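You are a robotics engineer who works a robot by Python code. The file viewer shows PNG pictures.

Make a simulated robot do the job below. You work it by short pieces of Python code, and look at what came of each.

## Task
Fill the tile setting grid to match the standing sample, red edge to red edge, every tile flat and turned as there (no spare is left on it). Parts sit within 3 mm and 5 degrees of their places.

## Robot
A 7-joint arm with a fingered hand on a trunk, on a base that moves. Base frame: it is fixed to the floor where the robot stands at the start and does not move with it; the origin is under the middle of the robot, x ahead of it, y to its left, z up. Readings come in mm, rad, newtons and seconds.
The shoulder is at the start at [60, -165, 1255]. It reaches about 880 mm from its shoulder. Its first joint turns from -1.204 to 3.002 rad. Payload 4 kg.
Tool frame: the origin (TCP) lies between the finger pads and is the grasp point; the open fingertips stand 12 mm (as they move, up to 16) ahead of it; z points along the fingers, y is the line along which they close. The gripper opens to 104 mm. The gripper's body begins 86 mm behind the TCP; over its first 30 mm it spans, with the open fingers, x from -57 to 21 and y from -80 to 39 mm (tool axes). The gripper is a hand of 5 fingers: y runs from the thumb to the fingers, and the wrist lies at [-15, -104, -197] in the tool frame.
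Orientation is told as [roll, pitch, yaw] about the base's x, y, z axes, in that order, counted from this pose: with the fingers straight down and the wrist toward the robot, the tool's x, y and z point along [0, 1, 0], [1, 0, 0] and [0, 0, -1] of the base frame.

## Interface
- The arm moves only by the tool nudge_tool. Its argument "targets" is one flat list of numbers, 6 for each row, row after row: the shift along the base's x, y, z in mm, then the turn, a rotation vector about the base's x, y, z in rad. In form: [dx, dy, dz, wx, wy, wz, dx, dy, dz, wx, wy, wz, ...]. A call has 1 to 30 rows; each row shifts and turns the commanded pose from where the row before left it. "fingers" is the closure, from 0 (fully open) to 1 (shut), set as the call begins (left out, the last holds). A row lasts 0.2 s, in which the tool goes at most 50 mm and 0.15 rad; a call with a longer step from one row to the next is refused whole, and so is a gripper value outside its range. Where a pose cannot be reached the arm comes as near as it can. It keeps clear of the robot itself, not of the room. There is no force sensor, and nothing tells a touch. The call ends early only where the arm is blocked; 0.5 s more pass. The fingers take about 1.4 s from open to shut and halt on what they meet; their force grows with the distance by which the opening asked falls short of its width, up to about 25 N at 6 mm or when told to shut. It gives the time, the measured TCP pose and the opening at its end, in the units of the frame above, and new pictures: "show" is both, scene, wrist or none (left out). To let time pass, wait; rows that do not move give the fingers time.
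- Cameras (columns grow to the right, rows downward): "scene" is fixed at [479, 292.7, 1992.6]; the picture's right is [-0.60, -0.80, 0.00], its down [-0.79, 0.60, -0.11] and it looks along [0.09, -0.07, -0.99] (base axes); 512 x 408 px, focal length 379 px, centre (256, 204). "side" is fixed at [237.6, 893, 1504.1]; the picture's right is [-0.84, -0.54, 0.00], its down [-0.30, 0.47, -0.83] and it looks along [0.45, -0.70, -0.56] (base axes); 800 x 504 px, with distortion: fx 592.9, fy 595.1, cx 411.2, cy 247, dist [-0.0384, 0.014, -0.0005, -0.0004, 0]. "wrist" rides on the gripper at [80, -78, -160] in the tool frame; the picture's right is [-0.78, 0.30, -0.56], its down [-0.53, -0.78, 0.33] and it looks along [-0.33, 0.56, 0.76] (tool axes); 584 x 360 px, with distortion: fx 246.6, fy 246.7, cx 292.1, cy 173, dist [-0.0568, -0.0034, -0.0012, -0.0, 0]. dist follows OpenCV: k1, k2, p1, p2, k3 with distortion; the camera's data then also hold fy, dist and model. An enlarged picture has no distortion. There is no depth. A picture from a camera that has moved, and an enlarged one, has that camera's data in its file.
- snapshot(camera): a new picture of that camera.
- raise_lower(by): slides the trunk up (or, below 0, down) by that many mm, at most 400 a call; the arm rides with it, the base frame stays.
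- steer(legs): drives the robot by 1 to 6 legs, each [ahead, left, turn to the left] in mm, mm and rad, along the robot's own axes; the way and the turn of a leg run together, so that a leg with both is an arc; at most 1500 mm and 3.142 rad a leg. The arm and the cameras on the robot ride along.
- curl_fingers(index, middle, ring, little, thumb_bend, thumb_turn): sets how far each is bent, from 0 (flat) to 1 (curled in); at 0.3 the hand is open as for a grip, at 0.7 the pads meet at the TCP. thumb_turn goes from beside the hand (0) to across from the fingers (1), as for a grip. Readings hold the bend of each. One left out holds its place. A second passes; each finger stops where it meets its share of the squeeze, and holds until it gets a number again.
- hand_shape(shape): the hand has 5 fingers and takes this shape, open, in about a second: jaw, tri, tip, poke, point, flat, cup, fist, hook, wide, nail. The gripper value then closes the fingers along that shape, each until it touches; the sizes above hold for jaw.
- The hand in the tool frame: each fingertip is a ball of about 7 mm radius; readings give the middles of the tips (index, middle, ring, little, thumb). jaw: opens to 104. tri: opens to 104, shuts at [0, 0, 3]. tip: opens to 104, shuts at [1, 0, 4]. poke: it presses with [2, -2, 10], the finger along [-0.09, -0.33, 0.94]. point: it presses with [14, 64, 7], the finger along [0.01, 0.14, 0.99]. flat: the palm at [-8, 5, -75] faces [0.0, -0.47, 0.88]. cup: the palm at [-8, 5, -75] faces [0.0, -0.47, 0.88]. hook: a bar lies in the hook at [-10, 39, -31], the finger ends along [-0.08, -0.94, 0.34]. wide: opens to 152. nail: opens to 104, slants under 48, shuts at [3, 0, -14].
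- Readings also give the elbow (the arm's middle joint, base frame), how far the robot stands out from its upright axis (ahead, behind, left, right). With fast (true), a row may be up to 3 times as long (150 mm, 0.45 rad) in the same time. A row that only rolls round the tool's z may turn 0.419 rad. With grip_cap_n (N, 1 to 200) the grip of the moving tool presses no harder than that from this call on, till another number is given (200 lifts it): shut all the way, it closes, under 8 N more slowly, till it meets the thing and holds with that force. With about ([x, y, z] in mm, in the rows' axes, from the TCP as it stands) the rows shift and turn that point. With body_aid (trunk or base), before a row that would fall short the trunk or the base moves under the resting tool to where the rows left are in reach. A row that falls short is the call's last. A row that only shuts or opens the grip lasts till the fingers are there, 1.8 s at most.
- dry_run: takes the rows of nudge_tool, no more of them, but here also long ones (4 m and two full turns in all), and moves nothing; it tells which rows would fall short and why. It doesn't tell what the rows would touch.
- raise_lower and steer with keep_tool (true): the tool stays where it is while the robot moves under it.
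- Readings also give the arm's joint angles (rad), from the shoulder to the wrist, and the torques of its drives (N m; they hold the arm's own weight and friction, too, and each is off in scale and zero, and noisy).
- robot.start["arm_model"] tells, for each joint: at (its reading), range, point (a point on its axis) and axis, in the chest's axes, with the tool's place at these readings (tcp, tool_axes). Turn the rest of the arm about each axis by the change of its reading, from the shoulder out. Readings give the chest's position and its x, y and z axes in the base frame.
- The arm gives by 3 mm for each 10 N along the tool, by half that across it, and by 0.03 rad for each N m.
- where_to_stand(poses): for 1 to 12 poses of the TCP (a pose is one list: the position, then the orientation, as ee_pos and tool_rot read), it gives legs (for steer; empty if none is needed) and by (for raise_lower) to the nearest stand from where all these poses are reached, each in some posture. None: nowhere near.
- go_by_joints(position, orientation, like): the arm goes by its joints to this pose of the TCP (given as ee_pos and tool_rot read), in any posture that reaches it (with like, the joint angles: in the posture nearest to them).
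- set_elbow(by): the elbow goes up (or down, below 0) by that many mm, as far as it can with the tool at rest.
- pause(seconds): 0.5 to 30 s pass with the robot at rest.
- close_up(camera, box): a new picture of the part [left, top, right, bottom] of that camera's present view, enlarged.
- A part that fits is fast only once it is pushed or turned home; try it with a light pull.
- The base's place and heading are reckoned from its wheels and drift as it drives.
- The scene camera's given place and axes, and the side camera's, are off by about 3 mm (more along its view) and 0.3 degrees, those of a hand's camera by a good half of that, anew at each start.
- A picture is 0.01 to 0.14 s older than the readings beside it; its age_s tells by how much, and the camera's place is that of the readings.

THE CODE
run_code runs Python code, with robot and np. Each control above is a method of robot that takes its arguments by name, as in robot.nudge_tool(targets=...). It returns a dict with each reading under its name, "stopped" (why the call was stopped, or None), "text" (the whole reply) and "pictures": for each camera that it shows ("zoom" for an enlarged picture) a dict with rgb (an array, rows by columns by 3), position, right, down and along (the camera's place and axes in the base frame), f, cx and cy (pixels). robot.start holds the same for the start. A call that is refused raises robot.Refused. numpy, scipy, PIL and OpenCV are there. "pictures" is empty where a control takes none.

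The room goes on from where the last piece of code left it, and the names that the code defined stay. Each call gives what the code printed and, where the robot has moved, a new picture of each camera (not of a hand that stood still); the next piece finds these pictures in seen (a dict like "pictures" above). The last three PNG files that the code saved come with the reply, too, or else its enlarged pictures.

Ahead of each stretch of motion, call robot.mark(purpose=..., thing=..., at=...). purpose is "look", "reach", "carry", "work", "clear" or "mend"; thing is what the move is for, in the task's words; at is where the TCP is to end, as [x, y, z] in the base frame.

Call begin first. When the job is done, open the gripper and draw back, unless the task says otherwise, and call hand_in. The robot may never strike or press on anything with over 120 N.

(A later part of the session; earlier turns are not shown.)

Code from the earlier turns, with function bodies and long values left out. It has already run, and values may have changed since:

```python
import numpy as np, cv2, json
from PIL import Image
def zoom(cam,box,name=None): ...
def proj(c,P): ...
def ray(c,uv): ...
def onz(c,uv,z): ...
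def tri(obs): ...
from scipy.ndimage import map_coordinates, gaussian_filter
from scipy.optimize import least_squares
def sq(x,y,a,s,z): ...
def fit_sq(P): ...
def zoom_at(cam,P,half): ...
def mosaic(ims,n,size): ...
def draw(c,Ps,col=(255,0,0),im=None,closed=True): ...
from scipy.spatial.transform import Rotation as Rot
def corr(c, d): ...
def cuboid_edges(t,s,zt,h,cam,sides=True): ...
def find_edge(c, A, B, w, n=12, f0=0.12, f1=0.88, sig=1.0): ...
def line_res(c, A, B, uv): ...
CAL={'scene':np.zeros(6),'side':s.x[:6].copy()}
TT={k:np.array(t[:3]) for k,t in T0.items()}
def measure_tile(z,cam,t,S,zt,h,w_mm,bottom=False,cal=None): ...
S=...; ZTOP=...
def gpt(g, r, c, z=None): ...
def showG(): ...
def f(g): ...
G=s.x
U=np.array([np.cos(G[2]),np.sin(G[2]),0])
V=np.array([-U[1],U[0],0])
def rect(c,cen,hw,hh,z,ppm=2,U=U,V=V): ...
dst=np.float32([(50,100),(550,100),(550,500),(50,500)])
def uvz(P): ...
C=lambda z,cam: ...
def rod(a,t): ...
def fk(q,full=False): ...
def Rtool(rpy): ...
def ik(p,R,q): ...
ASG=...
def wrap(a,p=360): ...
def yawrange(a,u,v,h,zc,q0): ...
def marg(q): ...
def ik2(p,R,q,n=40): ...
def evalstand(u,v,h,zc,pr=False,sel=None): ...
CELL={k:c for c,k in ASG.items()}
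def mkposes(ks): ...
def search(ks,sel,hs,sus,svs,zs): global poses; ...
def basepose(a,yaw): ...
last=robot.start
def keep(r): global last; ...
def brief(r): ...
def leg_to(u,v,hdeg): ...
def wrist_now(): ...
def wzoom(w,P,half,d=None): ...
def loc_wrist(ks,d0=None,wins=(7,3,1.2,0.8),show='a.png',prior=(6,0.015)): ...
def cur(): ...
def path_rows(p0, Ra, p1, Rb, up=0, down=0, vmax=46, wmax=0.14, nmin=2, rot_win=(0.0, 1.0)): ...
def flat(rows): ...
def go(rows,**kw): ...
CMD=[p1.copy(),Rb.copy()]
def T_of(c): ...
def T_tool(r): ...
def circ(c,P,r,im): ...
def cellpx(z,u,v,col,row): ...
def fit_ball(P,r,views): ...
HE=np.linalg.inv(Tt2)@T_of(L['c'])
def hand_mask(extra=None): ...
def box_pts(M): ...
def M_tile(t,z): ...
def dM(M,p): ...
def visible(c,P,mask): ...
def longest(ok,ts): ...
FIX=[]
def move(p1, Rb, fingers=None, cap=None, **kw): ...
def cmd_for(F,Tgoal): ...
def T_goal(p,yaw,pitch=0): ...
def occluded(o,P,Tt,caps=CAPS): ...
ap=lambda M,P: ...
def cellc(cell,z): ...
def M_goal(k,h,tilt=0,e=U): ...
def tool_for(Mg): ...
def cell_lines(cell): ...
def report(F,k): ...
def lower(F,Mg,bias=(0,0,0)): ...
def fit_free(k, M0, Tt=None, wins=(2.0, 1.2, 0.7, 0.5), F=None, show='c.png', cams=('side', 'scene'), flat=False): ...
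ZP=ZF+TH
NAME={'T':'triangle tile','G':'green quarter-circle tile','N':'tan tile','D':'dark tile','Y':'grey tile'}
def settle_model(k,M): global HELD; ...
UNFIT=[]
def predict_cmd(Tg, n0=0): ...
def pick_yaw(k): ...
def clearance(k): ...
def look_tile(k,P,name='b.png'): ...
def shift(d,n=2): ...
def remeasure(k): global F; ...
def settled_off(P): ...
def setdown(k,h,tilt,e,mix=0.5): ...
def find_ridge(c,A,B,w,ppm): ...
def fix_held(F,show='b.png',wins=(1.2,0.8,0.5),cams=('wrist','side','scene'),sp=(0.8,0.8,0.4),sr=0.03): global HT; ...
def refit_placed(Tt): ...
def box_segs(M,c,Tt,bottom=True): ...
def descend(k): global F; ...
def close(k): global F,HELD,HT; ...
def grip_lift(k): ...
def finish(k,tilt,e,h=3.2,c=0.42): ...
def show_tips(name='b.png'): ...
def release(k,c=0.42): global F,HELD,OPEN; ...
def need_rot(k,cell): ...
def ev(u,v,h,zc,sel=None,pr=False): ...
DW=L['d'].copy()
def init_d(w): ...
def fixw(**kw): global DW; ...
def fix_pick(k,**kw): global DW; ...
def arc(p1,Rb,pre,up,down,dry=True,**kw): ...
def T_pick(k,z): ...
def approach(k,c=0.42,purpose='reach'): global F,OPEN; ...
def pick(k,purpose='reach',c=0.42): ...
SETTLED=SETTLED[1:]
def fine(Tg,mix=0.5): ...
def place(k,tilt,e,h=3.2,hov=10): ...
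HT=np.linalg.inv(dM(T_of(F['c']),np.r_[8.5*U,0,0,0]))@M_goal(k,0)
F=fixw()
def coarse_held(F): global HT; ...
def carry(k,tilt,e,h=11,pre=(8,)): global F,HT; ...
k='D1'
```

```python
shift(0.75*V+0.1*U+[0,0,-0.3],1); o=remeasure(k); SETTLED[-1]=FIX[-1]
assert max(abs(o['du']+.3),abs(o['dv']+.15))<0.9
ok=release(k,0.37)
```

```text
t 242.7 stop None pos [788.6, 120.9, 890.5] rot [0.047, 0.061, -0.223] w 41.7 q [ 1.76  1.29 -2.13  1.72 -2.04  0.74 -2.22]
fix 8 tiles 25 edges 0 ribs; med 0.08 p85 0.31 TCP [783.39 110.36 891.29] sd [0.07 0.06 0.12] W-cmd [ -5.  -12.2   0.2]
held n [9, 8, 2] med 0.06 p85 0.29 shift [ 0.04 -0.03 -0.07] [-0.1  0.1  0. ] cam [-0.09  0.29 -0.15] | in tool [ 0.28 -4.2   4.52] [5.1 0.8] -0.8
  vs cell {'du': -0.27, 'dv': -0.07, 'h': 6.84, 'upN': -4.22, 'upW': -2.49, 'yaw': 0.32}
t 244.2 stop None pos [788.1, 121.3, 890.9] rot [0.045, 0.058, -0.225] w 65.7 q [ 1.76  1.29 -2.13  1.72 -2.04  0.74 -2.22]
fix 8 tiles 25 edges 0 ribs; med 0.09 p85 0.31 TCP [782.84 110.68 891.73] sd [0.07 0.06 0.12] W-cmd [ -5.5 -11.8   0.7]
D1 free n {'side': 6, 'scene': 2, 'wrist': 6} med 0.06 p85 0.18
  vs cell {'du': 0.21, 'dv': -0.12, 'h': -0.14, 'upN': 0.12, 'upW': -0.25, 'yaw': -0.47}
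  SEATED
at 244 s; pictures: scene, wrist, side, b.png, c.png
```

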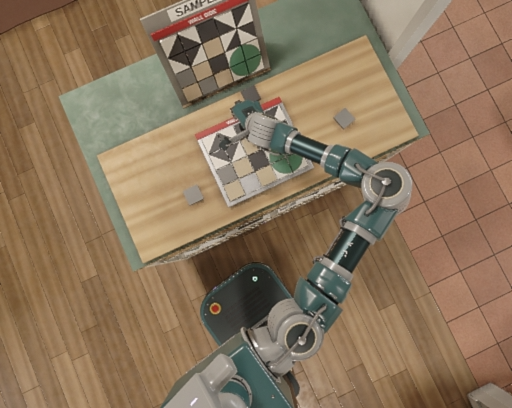

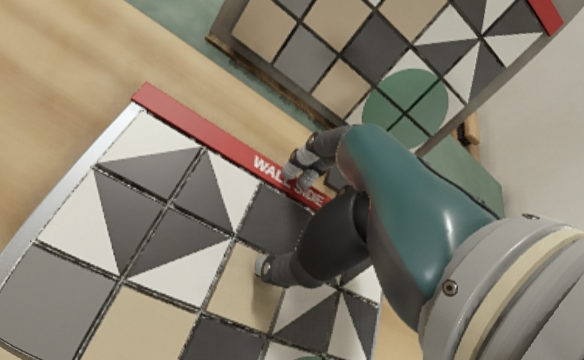

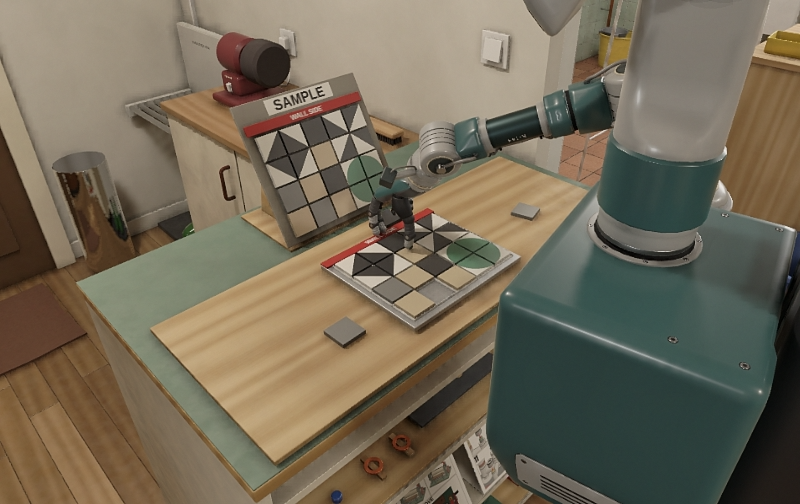

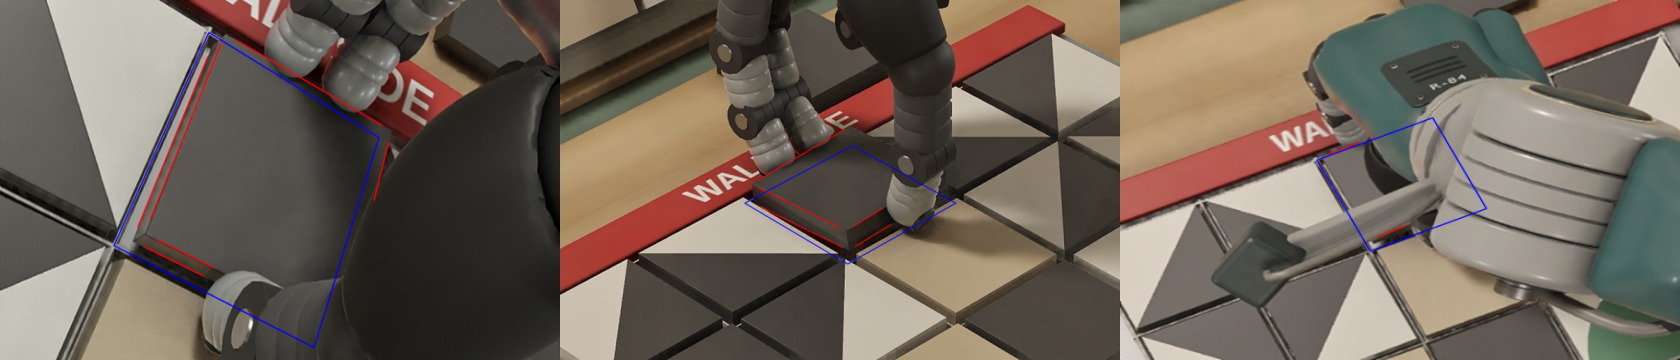

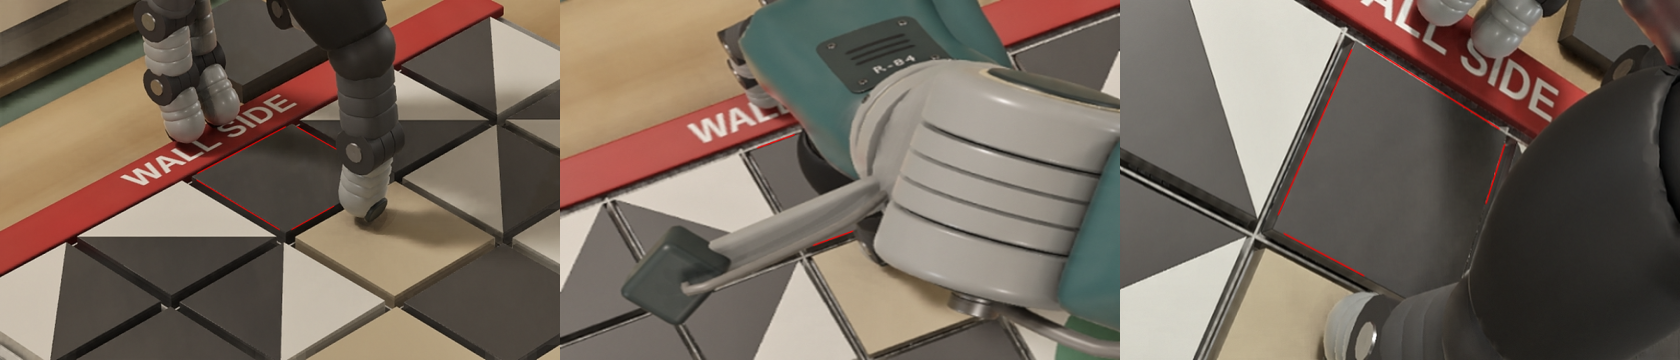

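```python
k='Y2'; pick(k); place(k,5.5,U,h=3.4)
```

```text
t 246.4 stop None pos [719.4, 362.9, 887.5] rot [0.002, 0.003, -0.183] w 60.0 q [ 1.65  0.91 -2.08  2.22 -2.5   1.24 -1.37]
fix on tile 9 edges; med 0.02 p85 0.08 TCP [713.83 351.83 889.74] W-cmd [ -5.2 -11.8   2.1]
D1 free n {'side': 0, 'scene': 6} med 0.01 p85 0.04
  check D1 top 0.55 tilt 2.23
D1 free n {'side': 0, 'scene': 6} med 0.07 p85 0.25
  seated D1 0.06 -1.66 -0.39
  tile in tool at hover [ 0.2 -0.2 21.5]
  down by [  0.14   0.16 -16.71]
t 247.3 stop None pos [719.5, 363.1, 871.9] rot [-0.002, -0.004, -0.183] w 60.1 q [ 1.61  0.89 -2.09  2.2  -2.55  1.24 -1.35]
fix on tile 11 edges; med 0.02 p85 0.11 TCP [713.95 352.22 873.53] W-cmd [ -5.2 -11.6   2.6]
  tile in tool at grasp [-0.15 -0.36  5.24]
t 247.9 stop None pos [720.0, 362.9, 871.8] rot [-0.002, -0.002, -0.181] w 60.1 q [ 1.61  0.89 -2.09  2.2  -2.55  1.23 -1.35]
fix on tile 11 edges; med 0.04 p85 0.08 TCP [714.23 352.27 872.4 ] W-cmd [ -4.9 -11.5   2.4]
t 249.0 stop None pos [719.9, 363.2, 871.9] rot [0.0, -0.002, -0.181] w 46.5 q [ 1.61  0.89 -2.09  2.2  -2.54  1.23 -1.35]
t 249.7 stop None pos [719.9, 362.9, 871.8] rot [-0.002, -0.002, -0.181] w 43.0 q [ 1.61  0.89 -2.09  2.2  -2.54  1.23 -1.35]
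  tips [[9.2, 23.9, 3.6], [-8.2, 25.4, 3.5], [-0.4, -34.9, 3.3]]
t 250.8 stop None pos [719.3, 363.7, 887.2] rot [-0.002, -0.004, -0.183] w 41.4 q [ 1.64  0.91 -2.07  2.22 -2.51  1.25 -1.37]
t 252.6 stop None pos [645.7, 205.2, 896.5] rot [0.003, -0.096, -0.21] w 40.8 q [ 1.7   1.6  -2.18  2.39 -2.73  0.99 -1.72]
fix 8 tiles 22 edges 2 ribs; med 0.05 p85 0.28 TCP [640.47 194.69 897.81] sd [0.1  0.13 0.15] W-cmd [ -4.3 -12.6   0.5]
  coarse in hand [-0.76 -4.75  4.75] score 5.71 next 4.33 | fingers say y -5.1
held n [8, 9, 0] med 0.03 p85 0.09 shift [0.03 0.22 0.17] [-0.2  0.6  0.3] cam [ 0.21 -0.06 -0.09] | in tool [-0.54 -4.75  4.58] [0.2 0.7] -0.1
  vs cell {'du': -0.41, 'dv': -0.74, 'h': 12.67, 'upN': 4.77, 'upW': -0.13, 'yaw': 0.3}
  down by [ 0.65  0.18 -7.14]
t 253.6 stop None pos [646.2, 205.1, 889.9] rot [0.0, -0.105, -0.21] w 40.8 q [ 1.68  1.58 -2.2   2.39 -2.78  0.99 -1.69]
fix 7 tiles 19 edges 2 ribs; med 0.05 p85 0.25 TCP [640.44 197.18 891.08] sd [0.21 0.15 0.36] W-cmd [ -5.  -10.3   0.9]
held n [9, 7, 2] med 0.07 p85 0.7 shift [ 0.04 -0.34 -0.06] [-1.   0.5  0. ] cam [0.08 0.38 0.64] | in tool [-0.86 -4.64  4.65] [1.3 1. ] -0.3
  vs cell {'du': -0.4, 'dv': 0.84, 'h': 5.27, 'upN': 4.82, 'upW': -1.59, 'yaw': 0.07}
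Traceback (most recent call last):
  File "code72", line 2, in <module>
    k='Y2'; pick(k); place(k,5.5,U,h=3.4)
                     ~~~~~^^^^^^^^^^^^^^^
  File "code64", line 9, in place
    finish(k,tilt,e,h,0.42 if (HE@HT)[1,3]>-3.5 else 0.36)
    ~~~~~~^^^^^^^^^^^^^^^^^^^^^^^^^^^^^^^^^^^^^^^^^^^^^^^^
  File "code48", line 5, in finish
    assert F['q85']<0.5 and F['hshift']<1.5, 'check the fit'
           ^^^^^^^^^^^^^^^^^^^^^^^^^^^^^^^^
AssertionError: check the fit
at 254 s; pictures: scene, wrist, side, a.png, b.png
```

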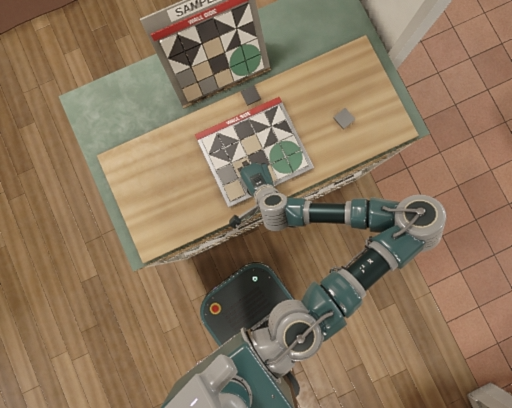

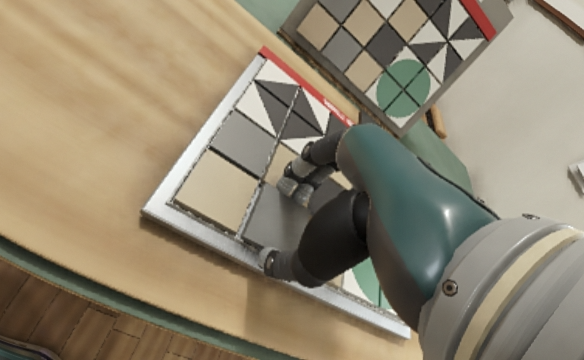

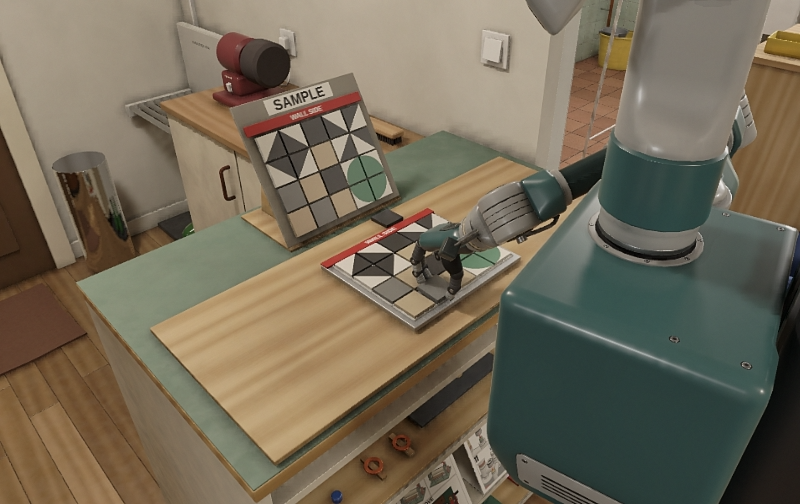

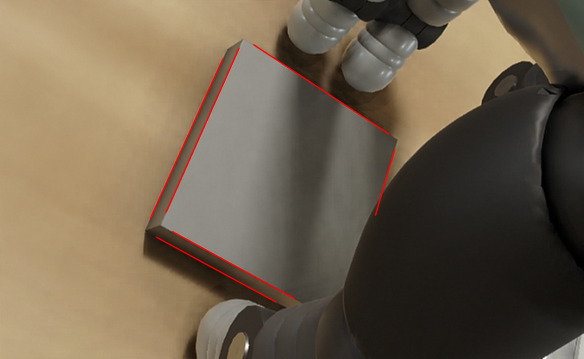

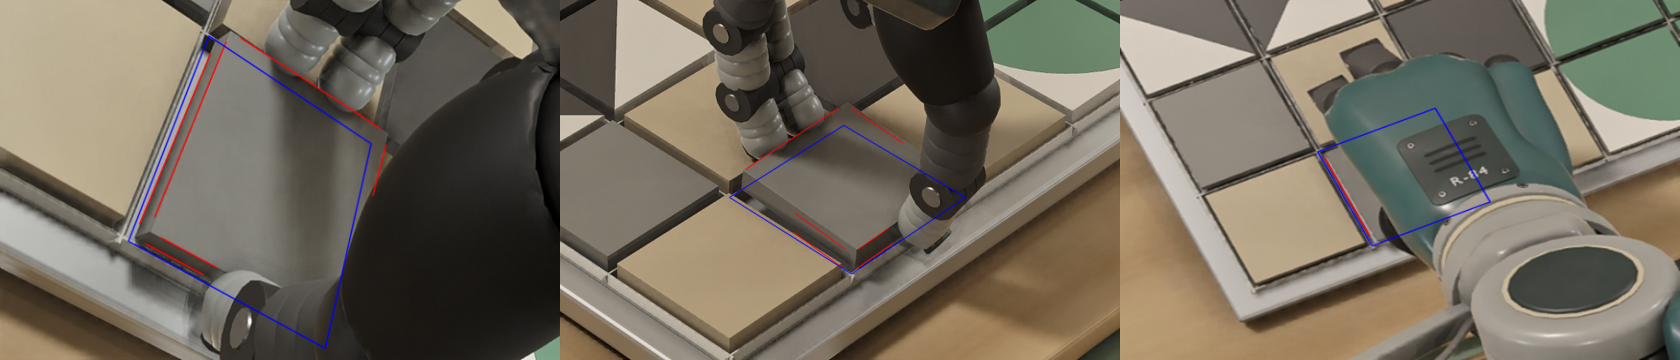

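```python
SETTLED.pop(); FIX.pop(); DW[3:]=np.mean([f['d'][3:] for f in FIX[-8:]],0)
Mt=HE@HT; Mt[:3,3]=[-0.54,-4.75,4.58]; Mt[:3,:3]=Rot.from_rotvec([0,np.radians(1.1),0]).as_matrix()@Mt[:3,:3]; print(np.degrees(Mt[:2,2])); HT=np.linalg.inv(HE)@Mt
F=fixw(rng=1,show='a.png'); F['extra']=cell_lines(CELL[k]); F=fix_held(F); o=report(F,k)
```

```text
[0.16639681 0.9963162 ]
fix 7 tiles 19 edges 2 ribs; med 0.05 p85 0.29 TCP [640.29 197.15 891.33] sd [0.21 0.2  0.39] W-cmd [ -5.1 -10.3   1.1]
held n [8, 9, 0] med 0.05 p85 0.14 shift [-0.14 -0.21  0.24] [ 0.2 -0.2  0.6] cam [ 0.82 -0.44 -1.47] | in tool [-0.77 -4.82  4.34] [-0.1  0.9] -0.9
  vs cell {'du': -2.29, 'dv': 1.46, 'h': 7.6, 'upN': 4.56, 'upW': -0.3, 'yaw': 0.68}
at 254 s; pictures: a.png, b.png
```

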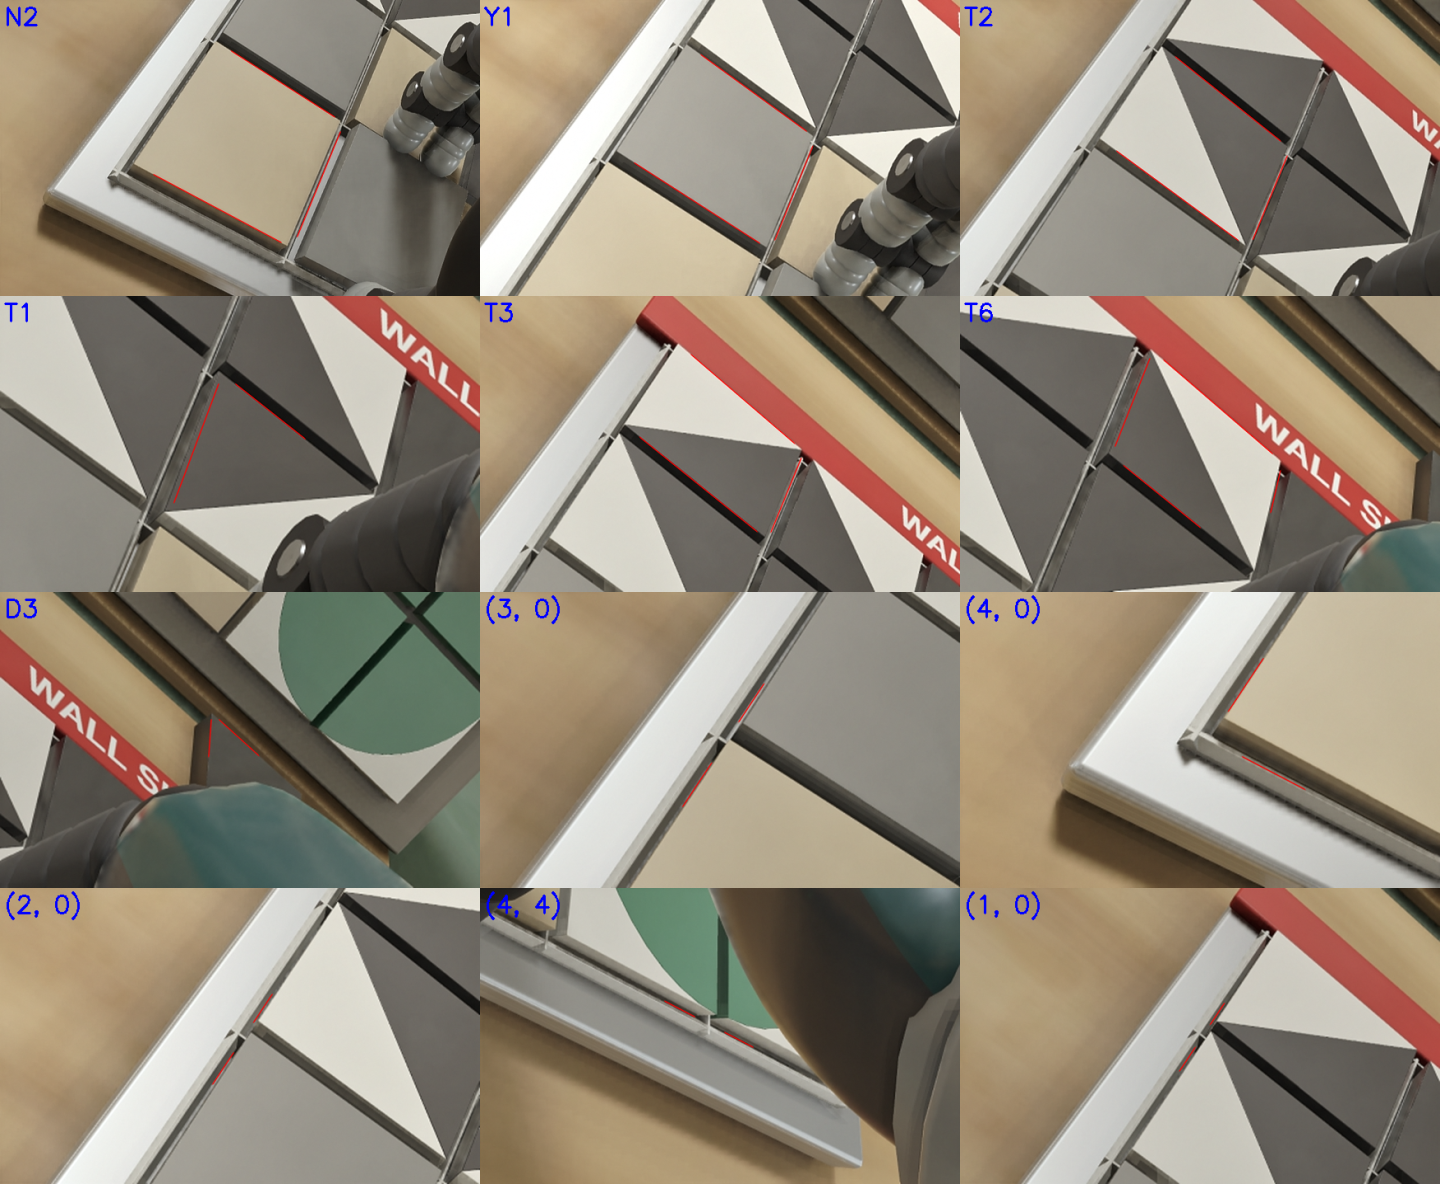

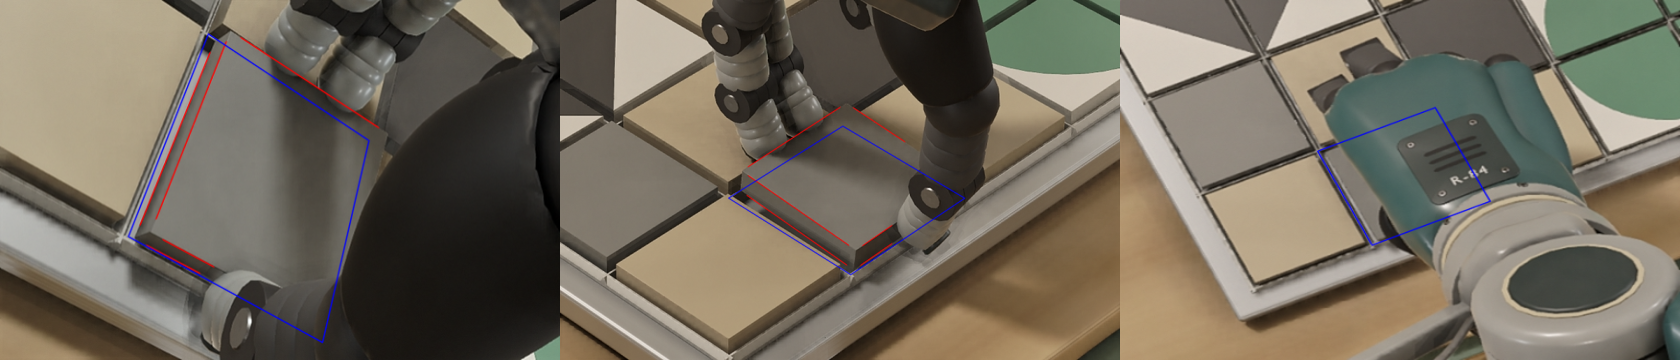

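```python
FIX.pop(); w,_=wrist_now(); d0=init_d(w); XK=[(4,0),(4,1),(3,0),(3,1),(2,0),(2,1),(0,0),(4,4),(1,1)]; ZX={}; ims=[]
for x in XK:
    z=wzoom(w,gpt(G,*x),30,d0); ZX[x]=z; u,v=proj(corr(z,d0),gpt(G,*x))[0]; u0,v0=int(np.clip(u-60,0,464)),int(np.clip(v-45,0,270)); z['o']=(u0,v0)
    im=cv2.resize(z['rgb'][v0:v0+90,u0:u0+120],None,fx=4,fy=4,interpolation=cv2.INTER_CUBIC); cv2.drawMarker(im,(int((u-u0)*4),int((v-v0)*4)),(255,0,0),0,12,1); cv2.putText(im,str(x),(5,20),0,.6,(0,0,255),1); ims.append(im)
Image.fromarray(mosaic(ims,3,(480,360))).save('a.png')
```

```text
at 254 s; pictures: a.png
```

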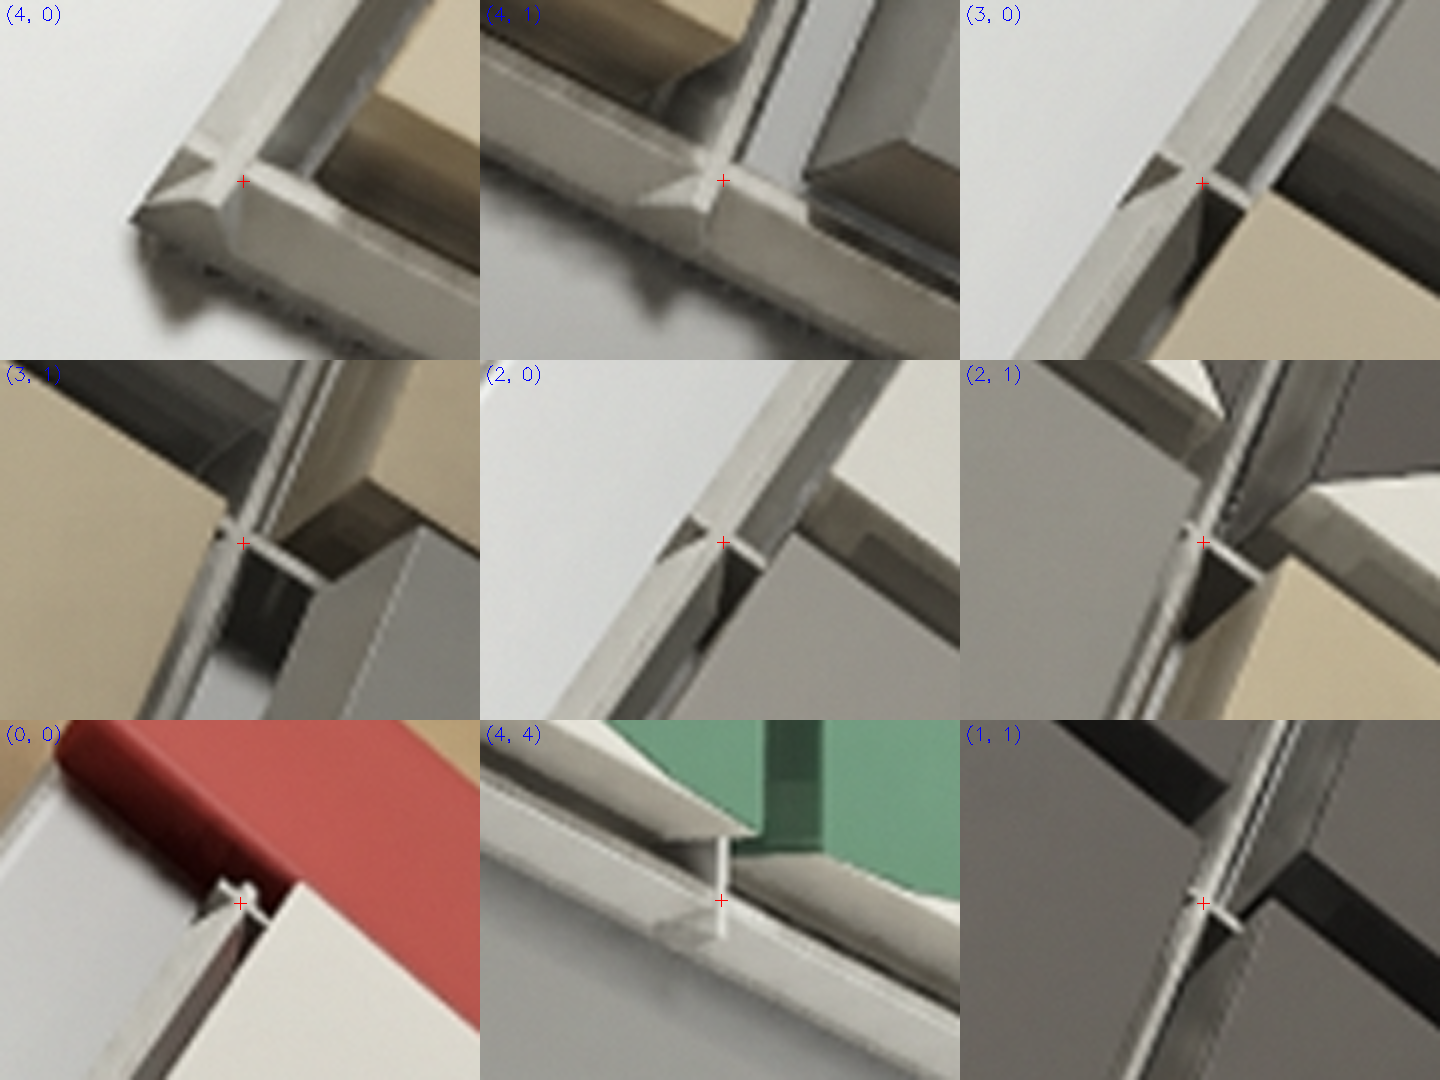

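```python
px=[(238,172),(718,176),(1199,178),(240,540),(720,538),(1202,540),(241,899),(722,898),(1203,902)]
OB=[(x,np.array([ZX[x]['o'][0]+(p_[0]-480*(n%3)+.5)/4,ZX[x]['o'][1]+(p_[1]-360*(n//3)+.5)/4])) for n,(x,p_) in enumerate(zip(XK,px))]
s=least_squares(lambda d:np.r_[np.concatenate([(proj(corr(ZX[x],d),gpt(G,*x))[0]-uv)/0.7 for x,uv in OB]),(d[:3]-d0[:3])/1.5,(d[3:]-d0[3:])/.004],d0,x_scale=[1,1,1,.003,.003,.003])
c=corr(w,s.x); F=dict(w=w,d=s.x.copy(),c=c,T=T_of(c)@np.linalg.inv(HE),cov=np.linalg.inv(s.jac.T@s.jac),cmd=[CMD[0].copy(),CMD[1].copy()]); FIX.append(dict(F)); print(np.round(s.fun,1),F['T'][:3,3],F['T'][:3,3]-CMD[0])
Mt=HE@HT; Mt[:3,3]=[-0.54,-4.75,4.58]; HT=np.linalg.inv(HE)@Mt
F['extra']=cell_lines(CELL[k]); F=fix_held(F,wins=(.8,.6,.5)); o=report(F,k)
```

```text
[-0.   0.9  0.2 -0.5 -0.1 -0.   0.2 -0.5  0.4  0.  -0.3 -0.7 -0.2  0.6
 -0.4  0.6 -0.  -0.5  0.2  0.2  0.   0.1 -0.3 -0. ] [640.42451039 195.36034628 890.86387728] [ -5.00995808 -12.11535153   0.65419106]
held n [8, 9, 0] med 0.03 p85 0.09 shift [-0.01 -0.31  0.07] [-0.3  0.2 -0.1] cam [-0.02  0.05 -0.01] | in tool [-0.84 -4.69  4.51] [0.3 1. ] -0.8
  vs cell {'du': -0.55, 'dv': -0.4, 'h': 5.6, 'upN': 4.79, 'upW': -0.38, 'yaw': 0.76}
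at 254 s; pictures: b.png
```

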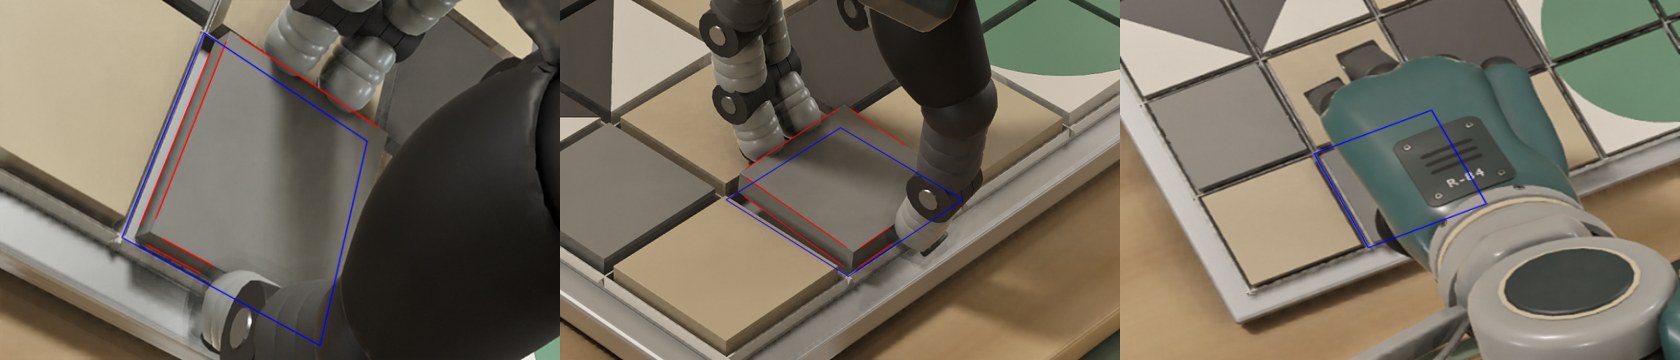

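```python
robot.mark(purpose='clear',thing=NAME[k[0]],at=[float(x) for x in CMD[0]+[0,0,20]])
r=go([np.zeros(6)],fingers=0.36); OPEN=0.36
M,_=fit_free(k,M_goal(k,0),F['T'],wins=(1.2,.8,.5),cams=('side',),flat=True); o=report({'M':M},k)
zs=zoom_at('side',M[:3,3],26); c=corr(zs,CAL['side']); Image.fromarray(draw(c,[box_pts(M_goal(k,0))[0]])).save('b.png')
```

```text
t 255.1 stop None pos [646.4, 205.1, 890.1] rot [0.0, -0.105, -0.21] w 66.4 q [ 1.68  1.58 -2.2   2.38 -2.77  0.99 -1.69]
Y2 free n {'side': 6} med 0.03 p85 0.05
  vs cell {'du': 0.16, 'dv': -0.22, 'h': 0.0, 'upN': -0.0, 'upW': -0.0, 'yaw': 0.07}
at 255 s; pictures: scene, wrist, side, c.png, b.png
```

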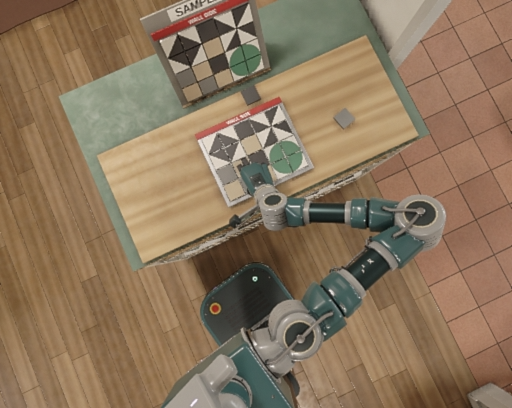

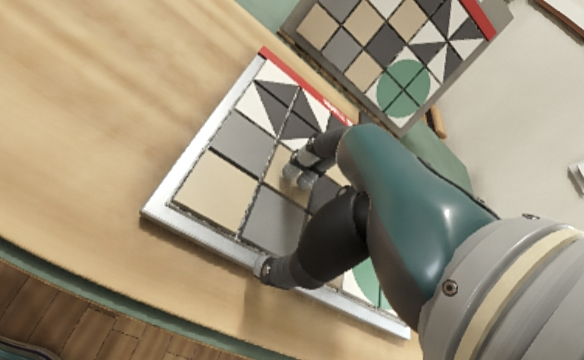

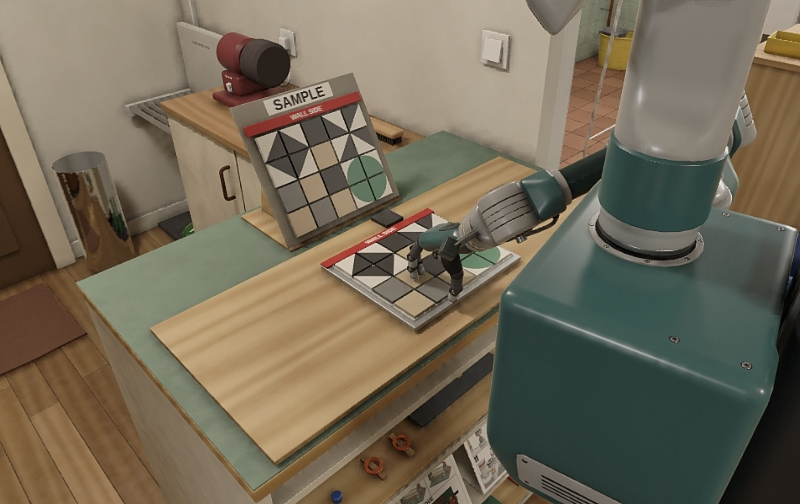

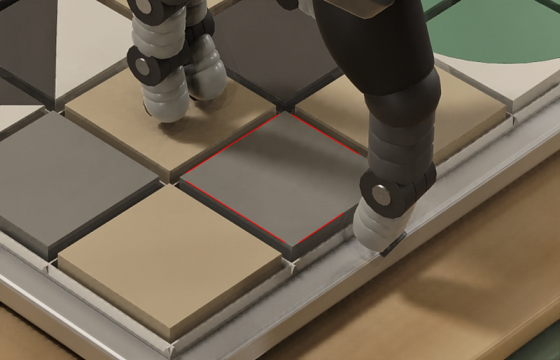

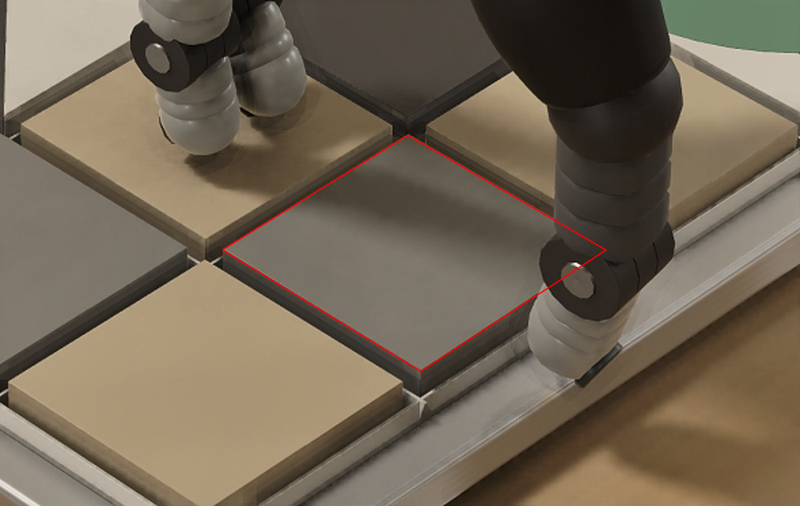

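```python
settle_model(k,M)
p1=np.r_[G[:2],1040]-115*U-250*V+[5,12,0]; Rb=Rtool([0,0,G[2]-np.radians(25)])
robot.mark(purpose='clear',thing='tile setting grid',at=[float(x) for x in p1])
arc(p1,Rb,[12],90,0,fingers=0.0)
out=[]
for cell,j in sorted(ASG.items()):
    M0=M_tile(np.r_[cellc(cell,ZP)[:2],G[2]],ZP)
    M,_=fit_free(j,M0,None,wins=(1.2,.8,.5),show=None,cams=('side',),flat=True); d=M[:3,3]-M0[:3,3]
    M2,_=fit_free(j,M0,None,wins=(1.2,.8,.5),show=None,cams=('side','scene'))
    out.append((cell,j,round(d@U,1),round(d@V,1),round(np.degrees(np.arctan2(M[1,0],M[0,0])-G[2]),1),'top',round(M2[2,3]-ZP,1),'tilt',round(np.degrees(np.arccos(M2[2,2])),1)))
for o in out: print(*o)
for j in ('D3','Y3'):
    M,_=fit_free(j,M_tile(TT[j],ZTOP),None,show=None,flat=True); print(j,'moved',np.round(M[:2,3]-TT[j][:2],1))
zc=zoom('scene',[190,90,322,212]); zs=zoom('side',[315,195,530,335]); zsm=zoom('side',[225,65,415,255])
a=rect(corr(zc,CAL['scene']),G+np.r_[8*U[:2],0,0,0],150,137.5,ZP,2); b=rect(corr(zs,CAL['side']),G+np.r_[8*U[:2],0,0,0],150,137.5,ZP,2)
src=np.float32([(233,196),(501,101),(592,344),(343,459)]); w2=cv2.warpPerspective(zsm['rgb'],cv2.getPerspectiveTransform(src,dst),(600,550))
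Image.fromarray(np.hstack([w2,a,b])).save('a.png')
Image.fromarray(draw(corr(zs,CAL['side']),[sq(*cellc(c_,ZP)[:2],G[2],S,ZP) for c_ in ASG])).save('b.png'); Image.fromarray(zs['rgb']).save('c.png')
```

```text
t 258.5 stop None pos [543.7, -80.5, 1038.5] rot [0.0, 0.004, -0.649] w 98.7 q [ 1.81  2.11 -1.58  1.96 -1.92  1.23 -2.63]
T3 free n {'side': 8} med 0.03 p85 0.04
T3 free n {'side': 8, 'scene': 8} med 0.02 p85 0.07
T6 free n {'side': 8} med 0.02 p85 0.05
T6 free n {'side': 8, 'scene': 6} med 0.02 p85 0.09
D1 free n {'side': 8} med 0.04 p85 0.11
D1 free n {'side': 8, 'scene': 6} med 0.05 p85 0.33
T7 free n {'side': 8} med 0.04 p85 0.07
T7 free n {'side': 8, 'scene': 6} med 0.03 p85 0.06
T4 free n {'side': 8} med 0.03 p85 0.07
T4 free n {'side': 8, 'scene': 6} med 0.02 p85 0.07
T2 free n {'side': 8} med 0.03 p85 0.05
T2 free n {'side': 8, 'scene': 8} med 0.02 p85 0.05
T1 free n {'side': 8} med 0.02 p85 0.05
T1 free n {'side': 8, 'scene': 6} med 0.02 p85 0.09
N3 free n {'side': 8} med 0.02 p85 0.03
N3 free n {'side': 8, 'scene': 6} med 0.02 p85 0.03
T8 free n {'side': 8} med 0.01 p85 0.02
T8 free n {'side': 8, 'scene': 6} med 0.02 p85 0.08
T5 free n {'side': 8} med 0.02 p85 0.05
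T5 free n {'side': 8, 'scene': 6} med 0.03 p85 0.18
Y1 free n {'side': 8} med 0.02 p85 0.04
Y1 free n {'side': 8, 'scene': 8} med 0.02 p85 0.09
N1 free n {'side': 8} med 0.01 p85 0.03
N1 free n {'side': 8, 'scene': 6} med 0.02 p85 0.03
D2 free n {'side': 8} med 0.02 p85 0.08
D2 free n {'side': 8, 'scene': 6} med 0.03 p85 0.13
G3 free n {'side': 8} med 0.02 p85 0.05
G3 free n {'side': 8, 'scene': 6} med 0.02 p85 0.04
G2 free n {'side': 8} med 0.04 p85 0.09
G2 free n {'side': 8, 'scene': 6} med 0.04 p85 0.09
N2 free n {'side': 8} med 0.01 p85 0.05
N2 free n {'side': 8, 'scene': 6} med 0.01 p85 0.02
Y2 free n {'side': 8} med 0.01 p85 0.04
Y2 free n {'side': 8, 'scene': 4} med 0.01 p85 0.03
N4 free n {'side': 8} med 0.02 p85 0.04
N4 free n {'side': 8, 'scene': 4} med 0.03 p85 0.06
G4 free n {'side': 8} med 0.03 p85 0.05
G4 free n {'side': 8, 'scene': 4} med 0.01 p85 0.04
G1 free n {'side': 8} med 0.02 p85 0.06
G1 free n {'side': 8, 'scene': 4} med 0.03 p85 0.07
(0, 0) T3 0.6 0.3 0.1 top 0.2 tilt 0.1
(0, 1) T6 0.7 -0.3 0.1 top 0.1 tilt 0.1
(0, 2) D1 0.0 -0.1 -0.4 top -0.7 tilt 0.3
(0, 3) T7 -0.3 0.2 -0.0 top 0.1 tilt 0.2
(0, 4) T4 0.3 0.1 0.5 top 0.1 tilt 0.2
(1, 0) T2 0.3 0.1 0.1 top 0.1 tilt 0.1
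(1, 1) T1 0.4 0.2 0.7 top 0.0 tilt 0.1
(1, 2) N3 0.1 -0.3 -0.3 top 0.2 tilt 0.0
(1, 3) T8 -0.1 0.5 0.2 top -0.1 tilt 0.0
(1, 4) T5 -0.2 0.1 -0.1 top -0.8 tilt 0.3
(2, 0) Y1 0.6 -0.1 0.3 top 0.1 tilt 0.1
(2, 1) N1 0.0 -0.4 -0.4 top 0.2 tilt 0.1
(2, 2) D2 -0.1 0.5 0.1 top 0.0 tilt 0.2
(2, 3) G3 0.0 -0.2 0.4 top 0.2 tilt 0.1
(2, 4) G2 -0.1 0.3 -0.6 top -0.1 tilt 0.1
(3, 0) N2 0.2 0.1 0.0 top 0.1 tilt 0.1
(3, 1) Y2 0.1 -0.2 0.1 top 0.1 tilt 0.1
(3, 2) N4 -0.3 -0.4 0.0 top -0.0 tilt 0.1
(3, 3) G4 -0.1 0.4 0.0 top 0.1 tilt 0.1
(3, 4) G1 0.6 0.5 0.2 top 0.1 tilt 0.0
D3 free n {'side': 8, 'scene': 6} med 0.05 p85 0.24
D3 moved [0.1 0.1]
Y3 free n {'side': 8, 'scene': 6} med 0.02 p85 0.04
Y3 moved [-0. -0.]
at 259 s; pictures: scene, wrist, side, a.png, b.png, c.png
```

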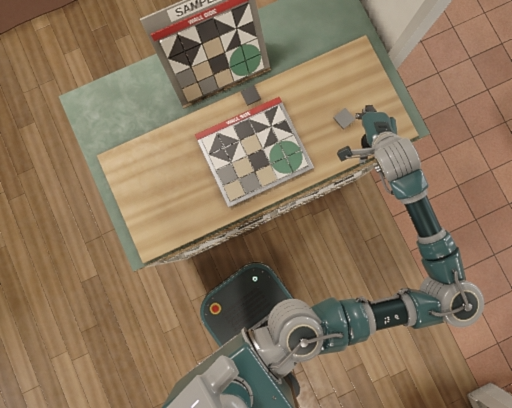

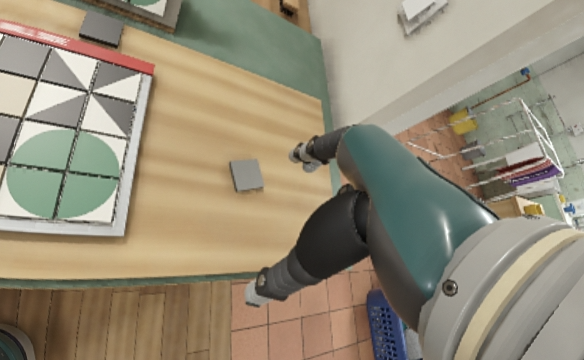

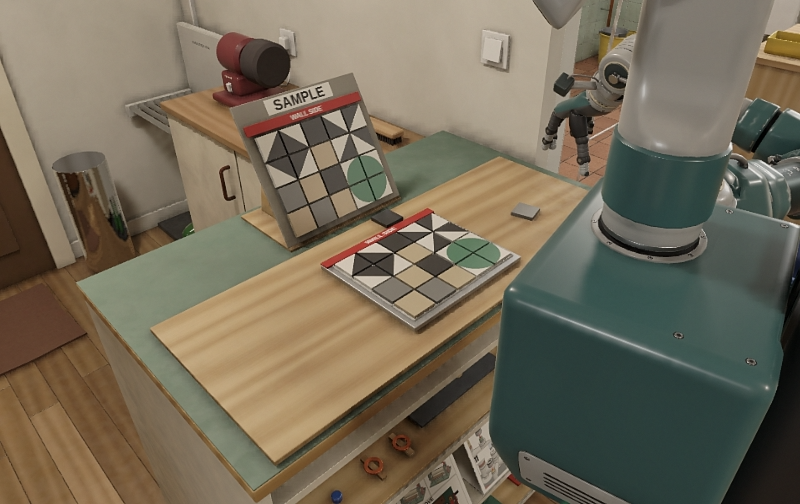

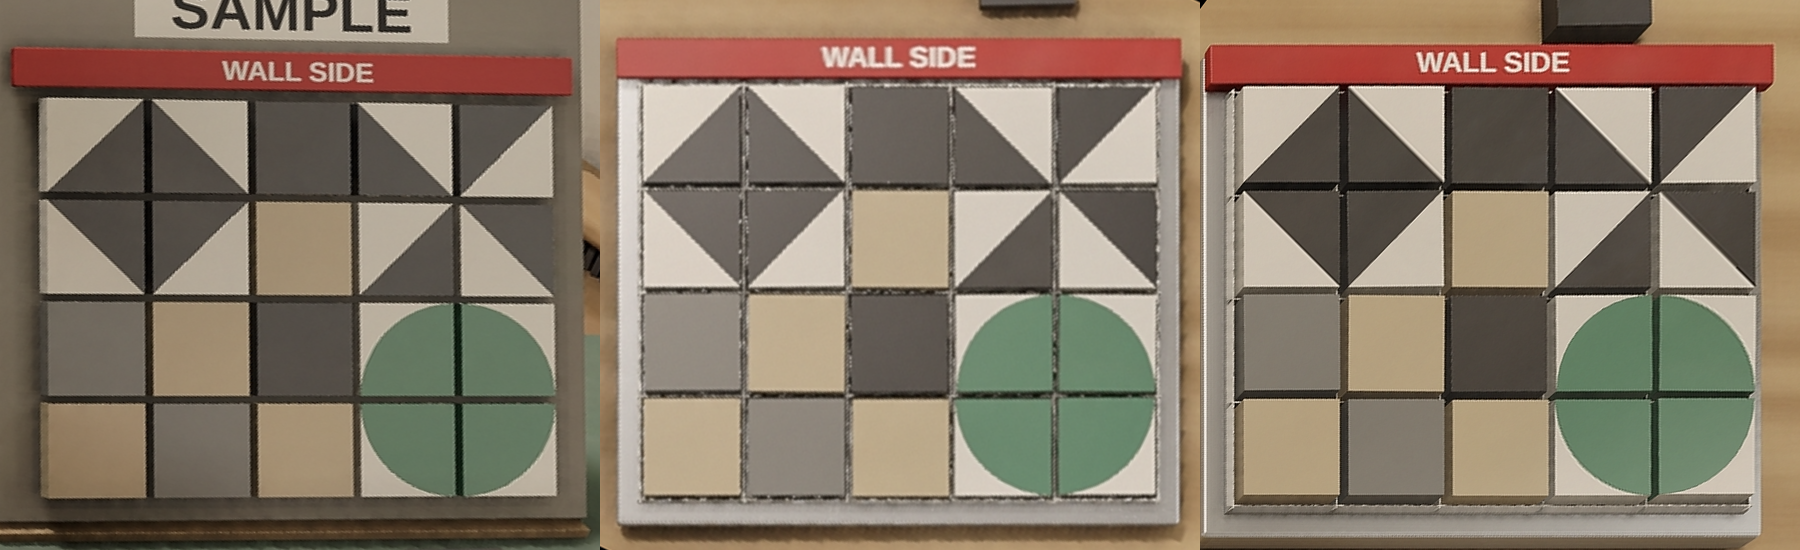

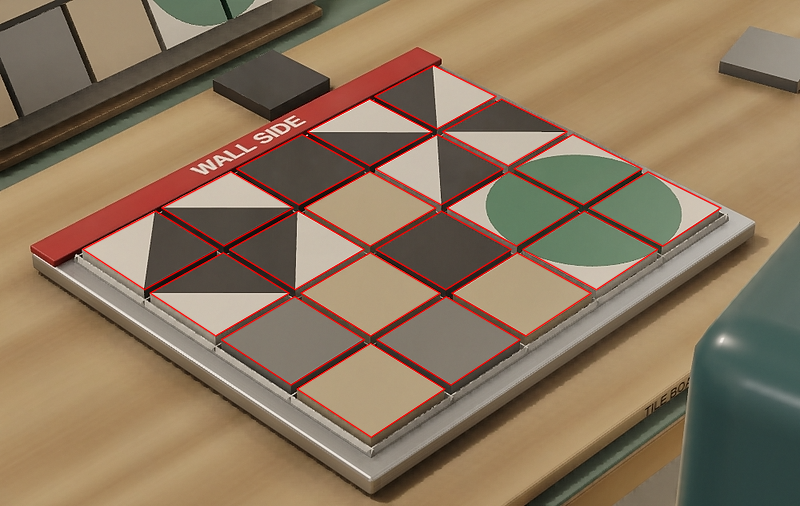

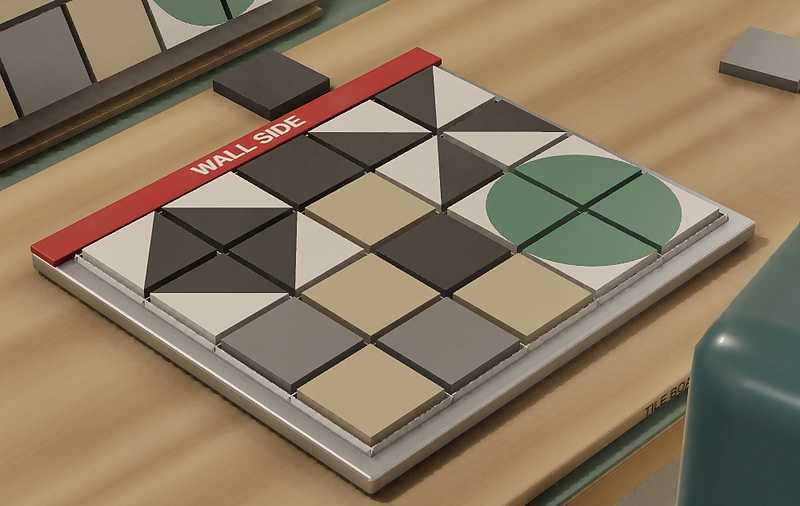

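Request:
hand_in()

```text
Handed in.
```

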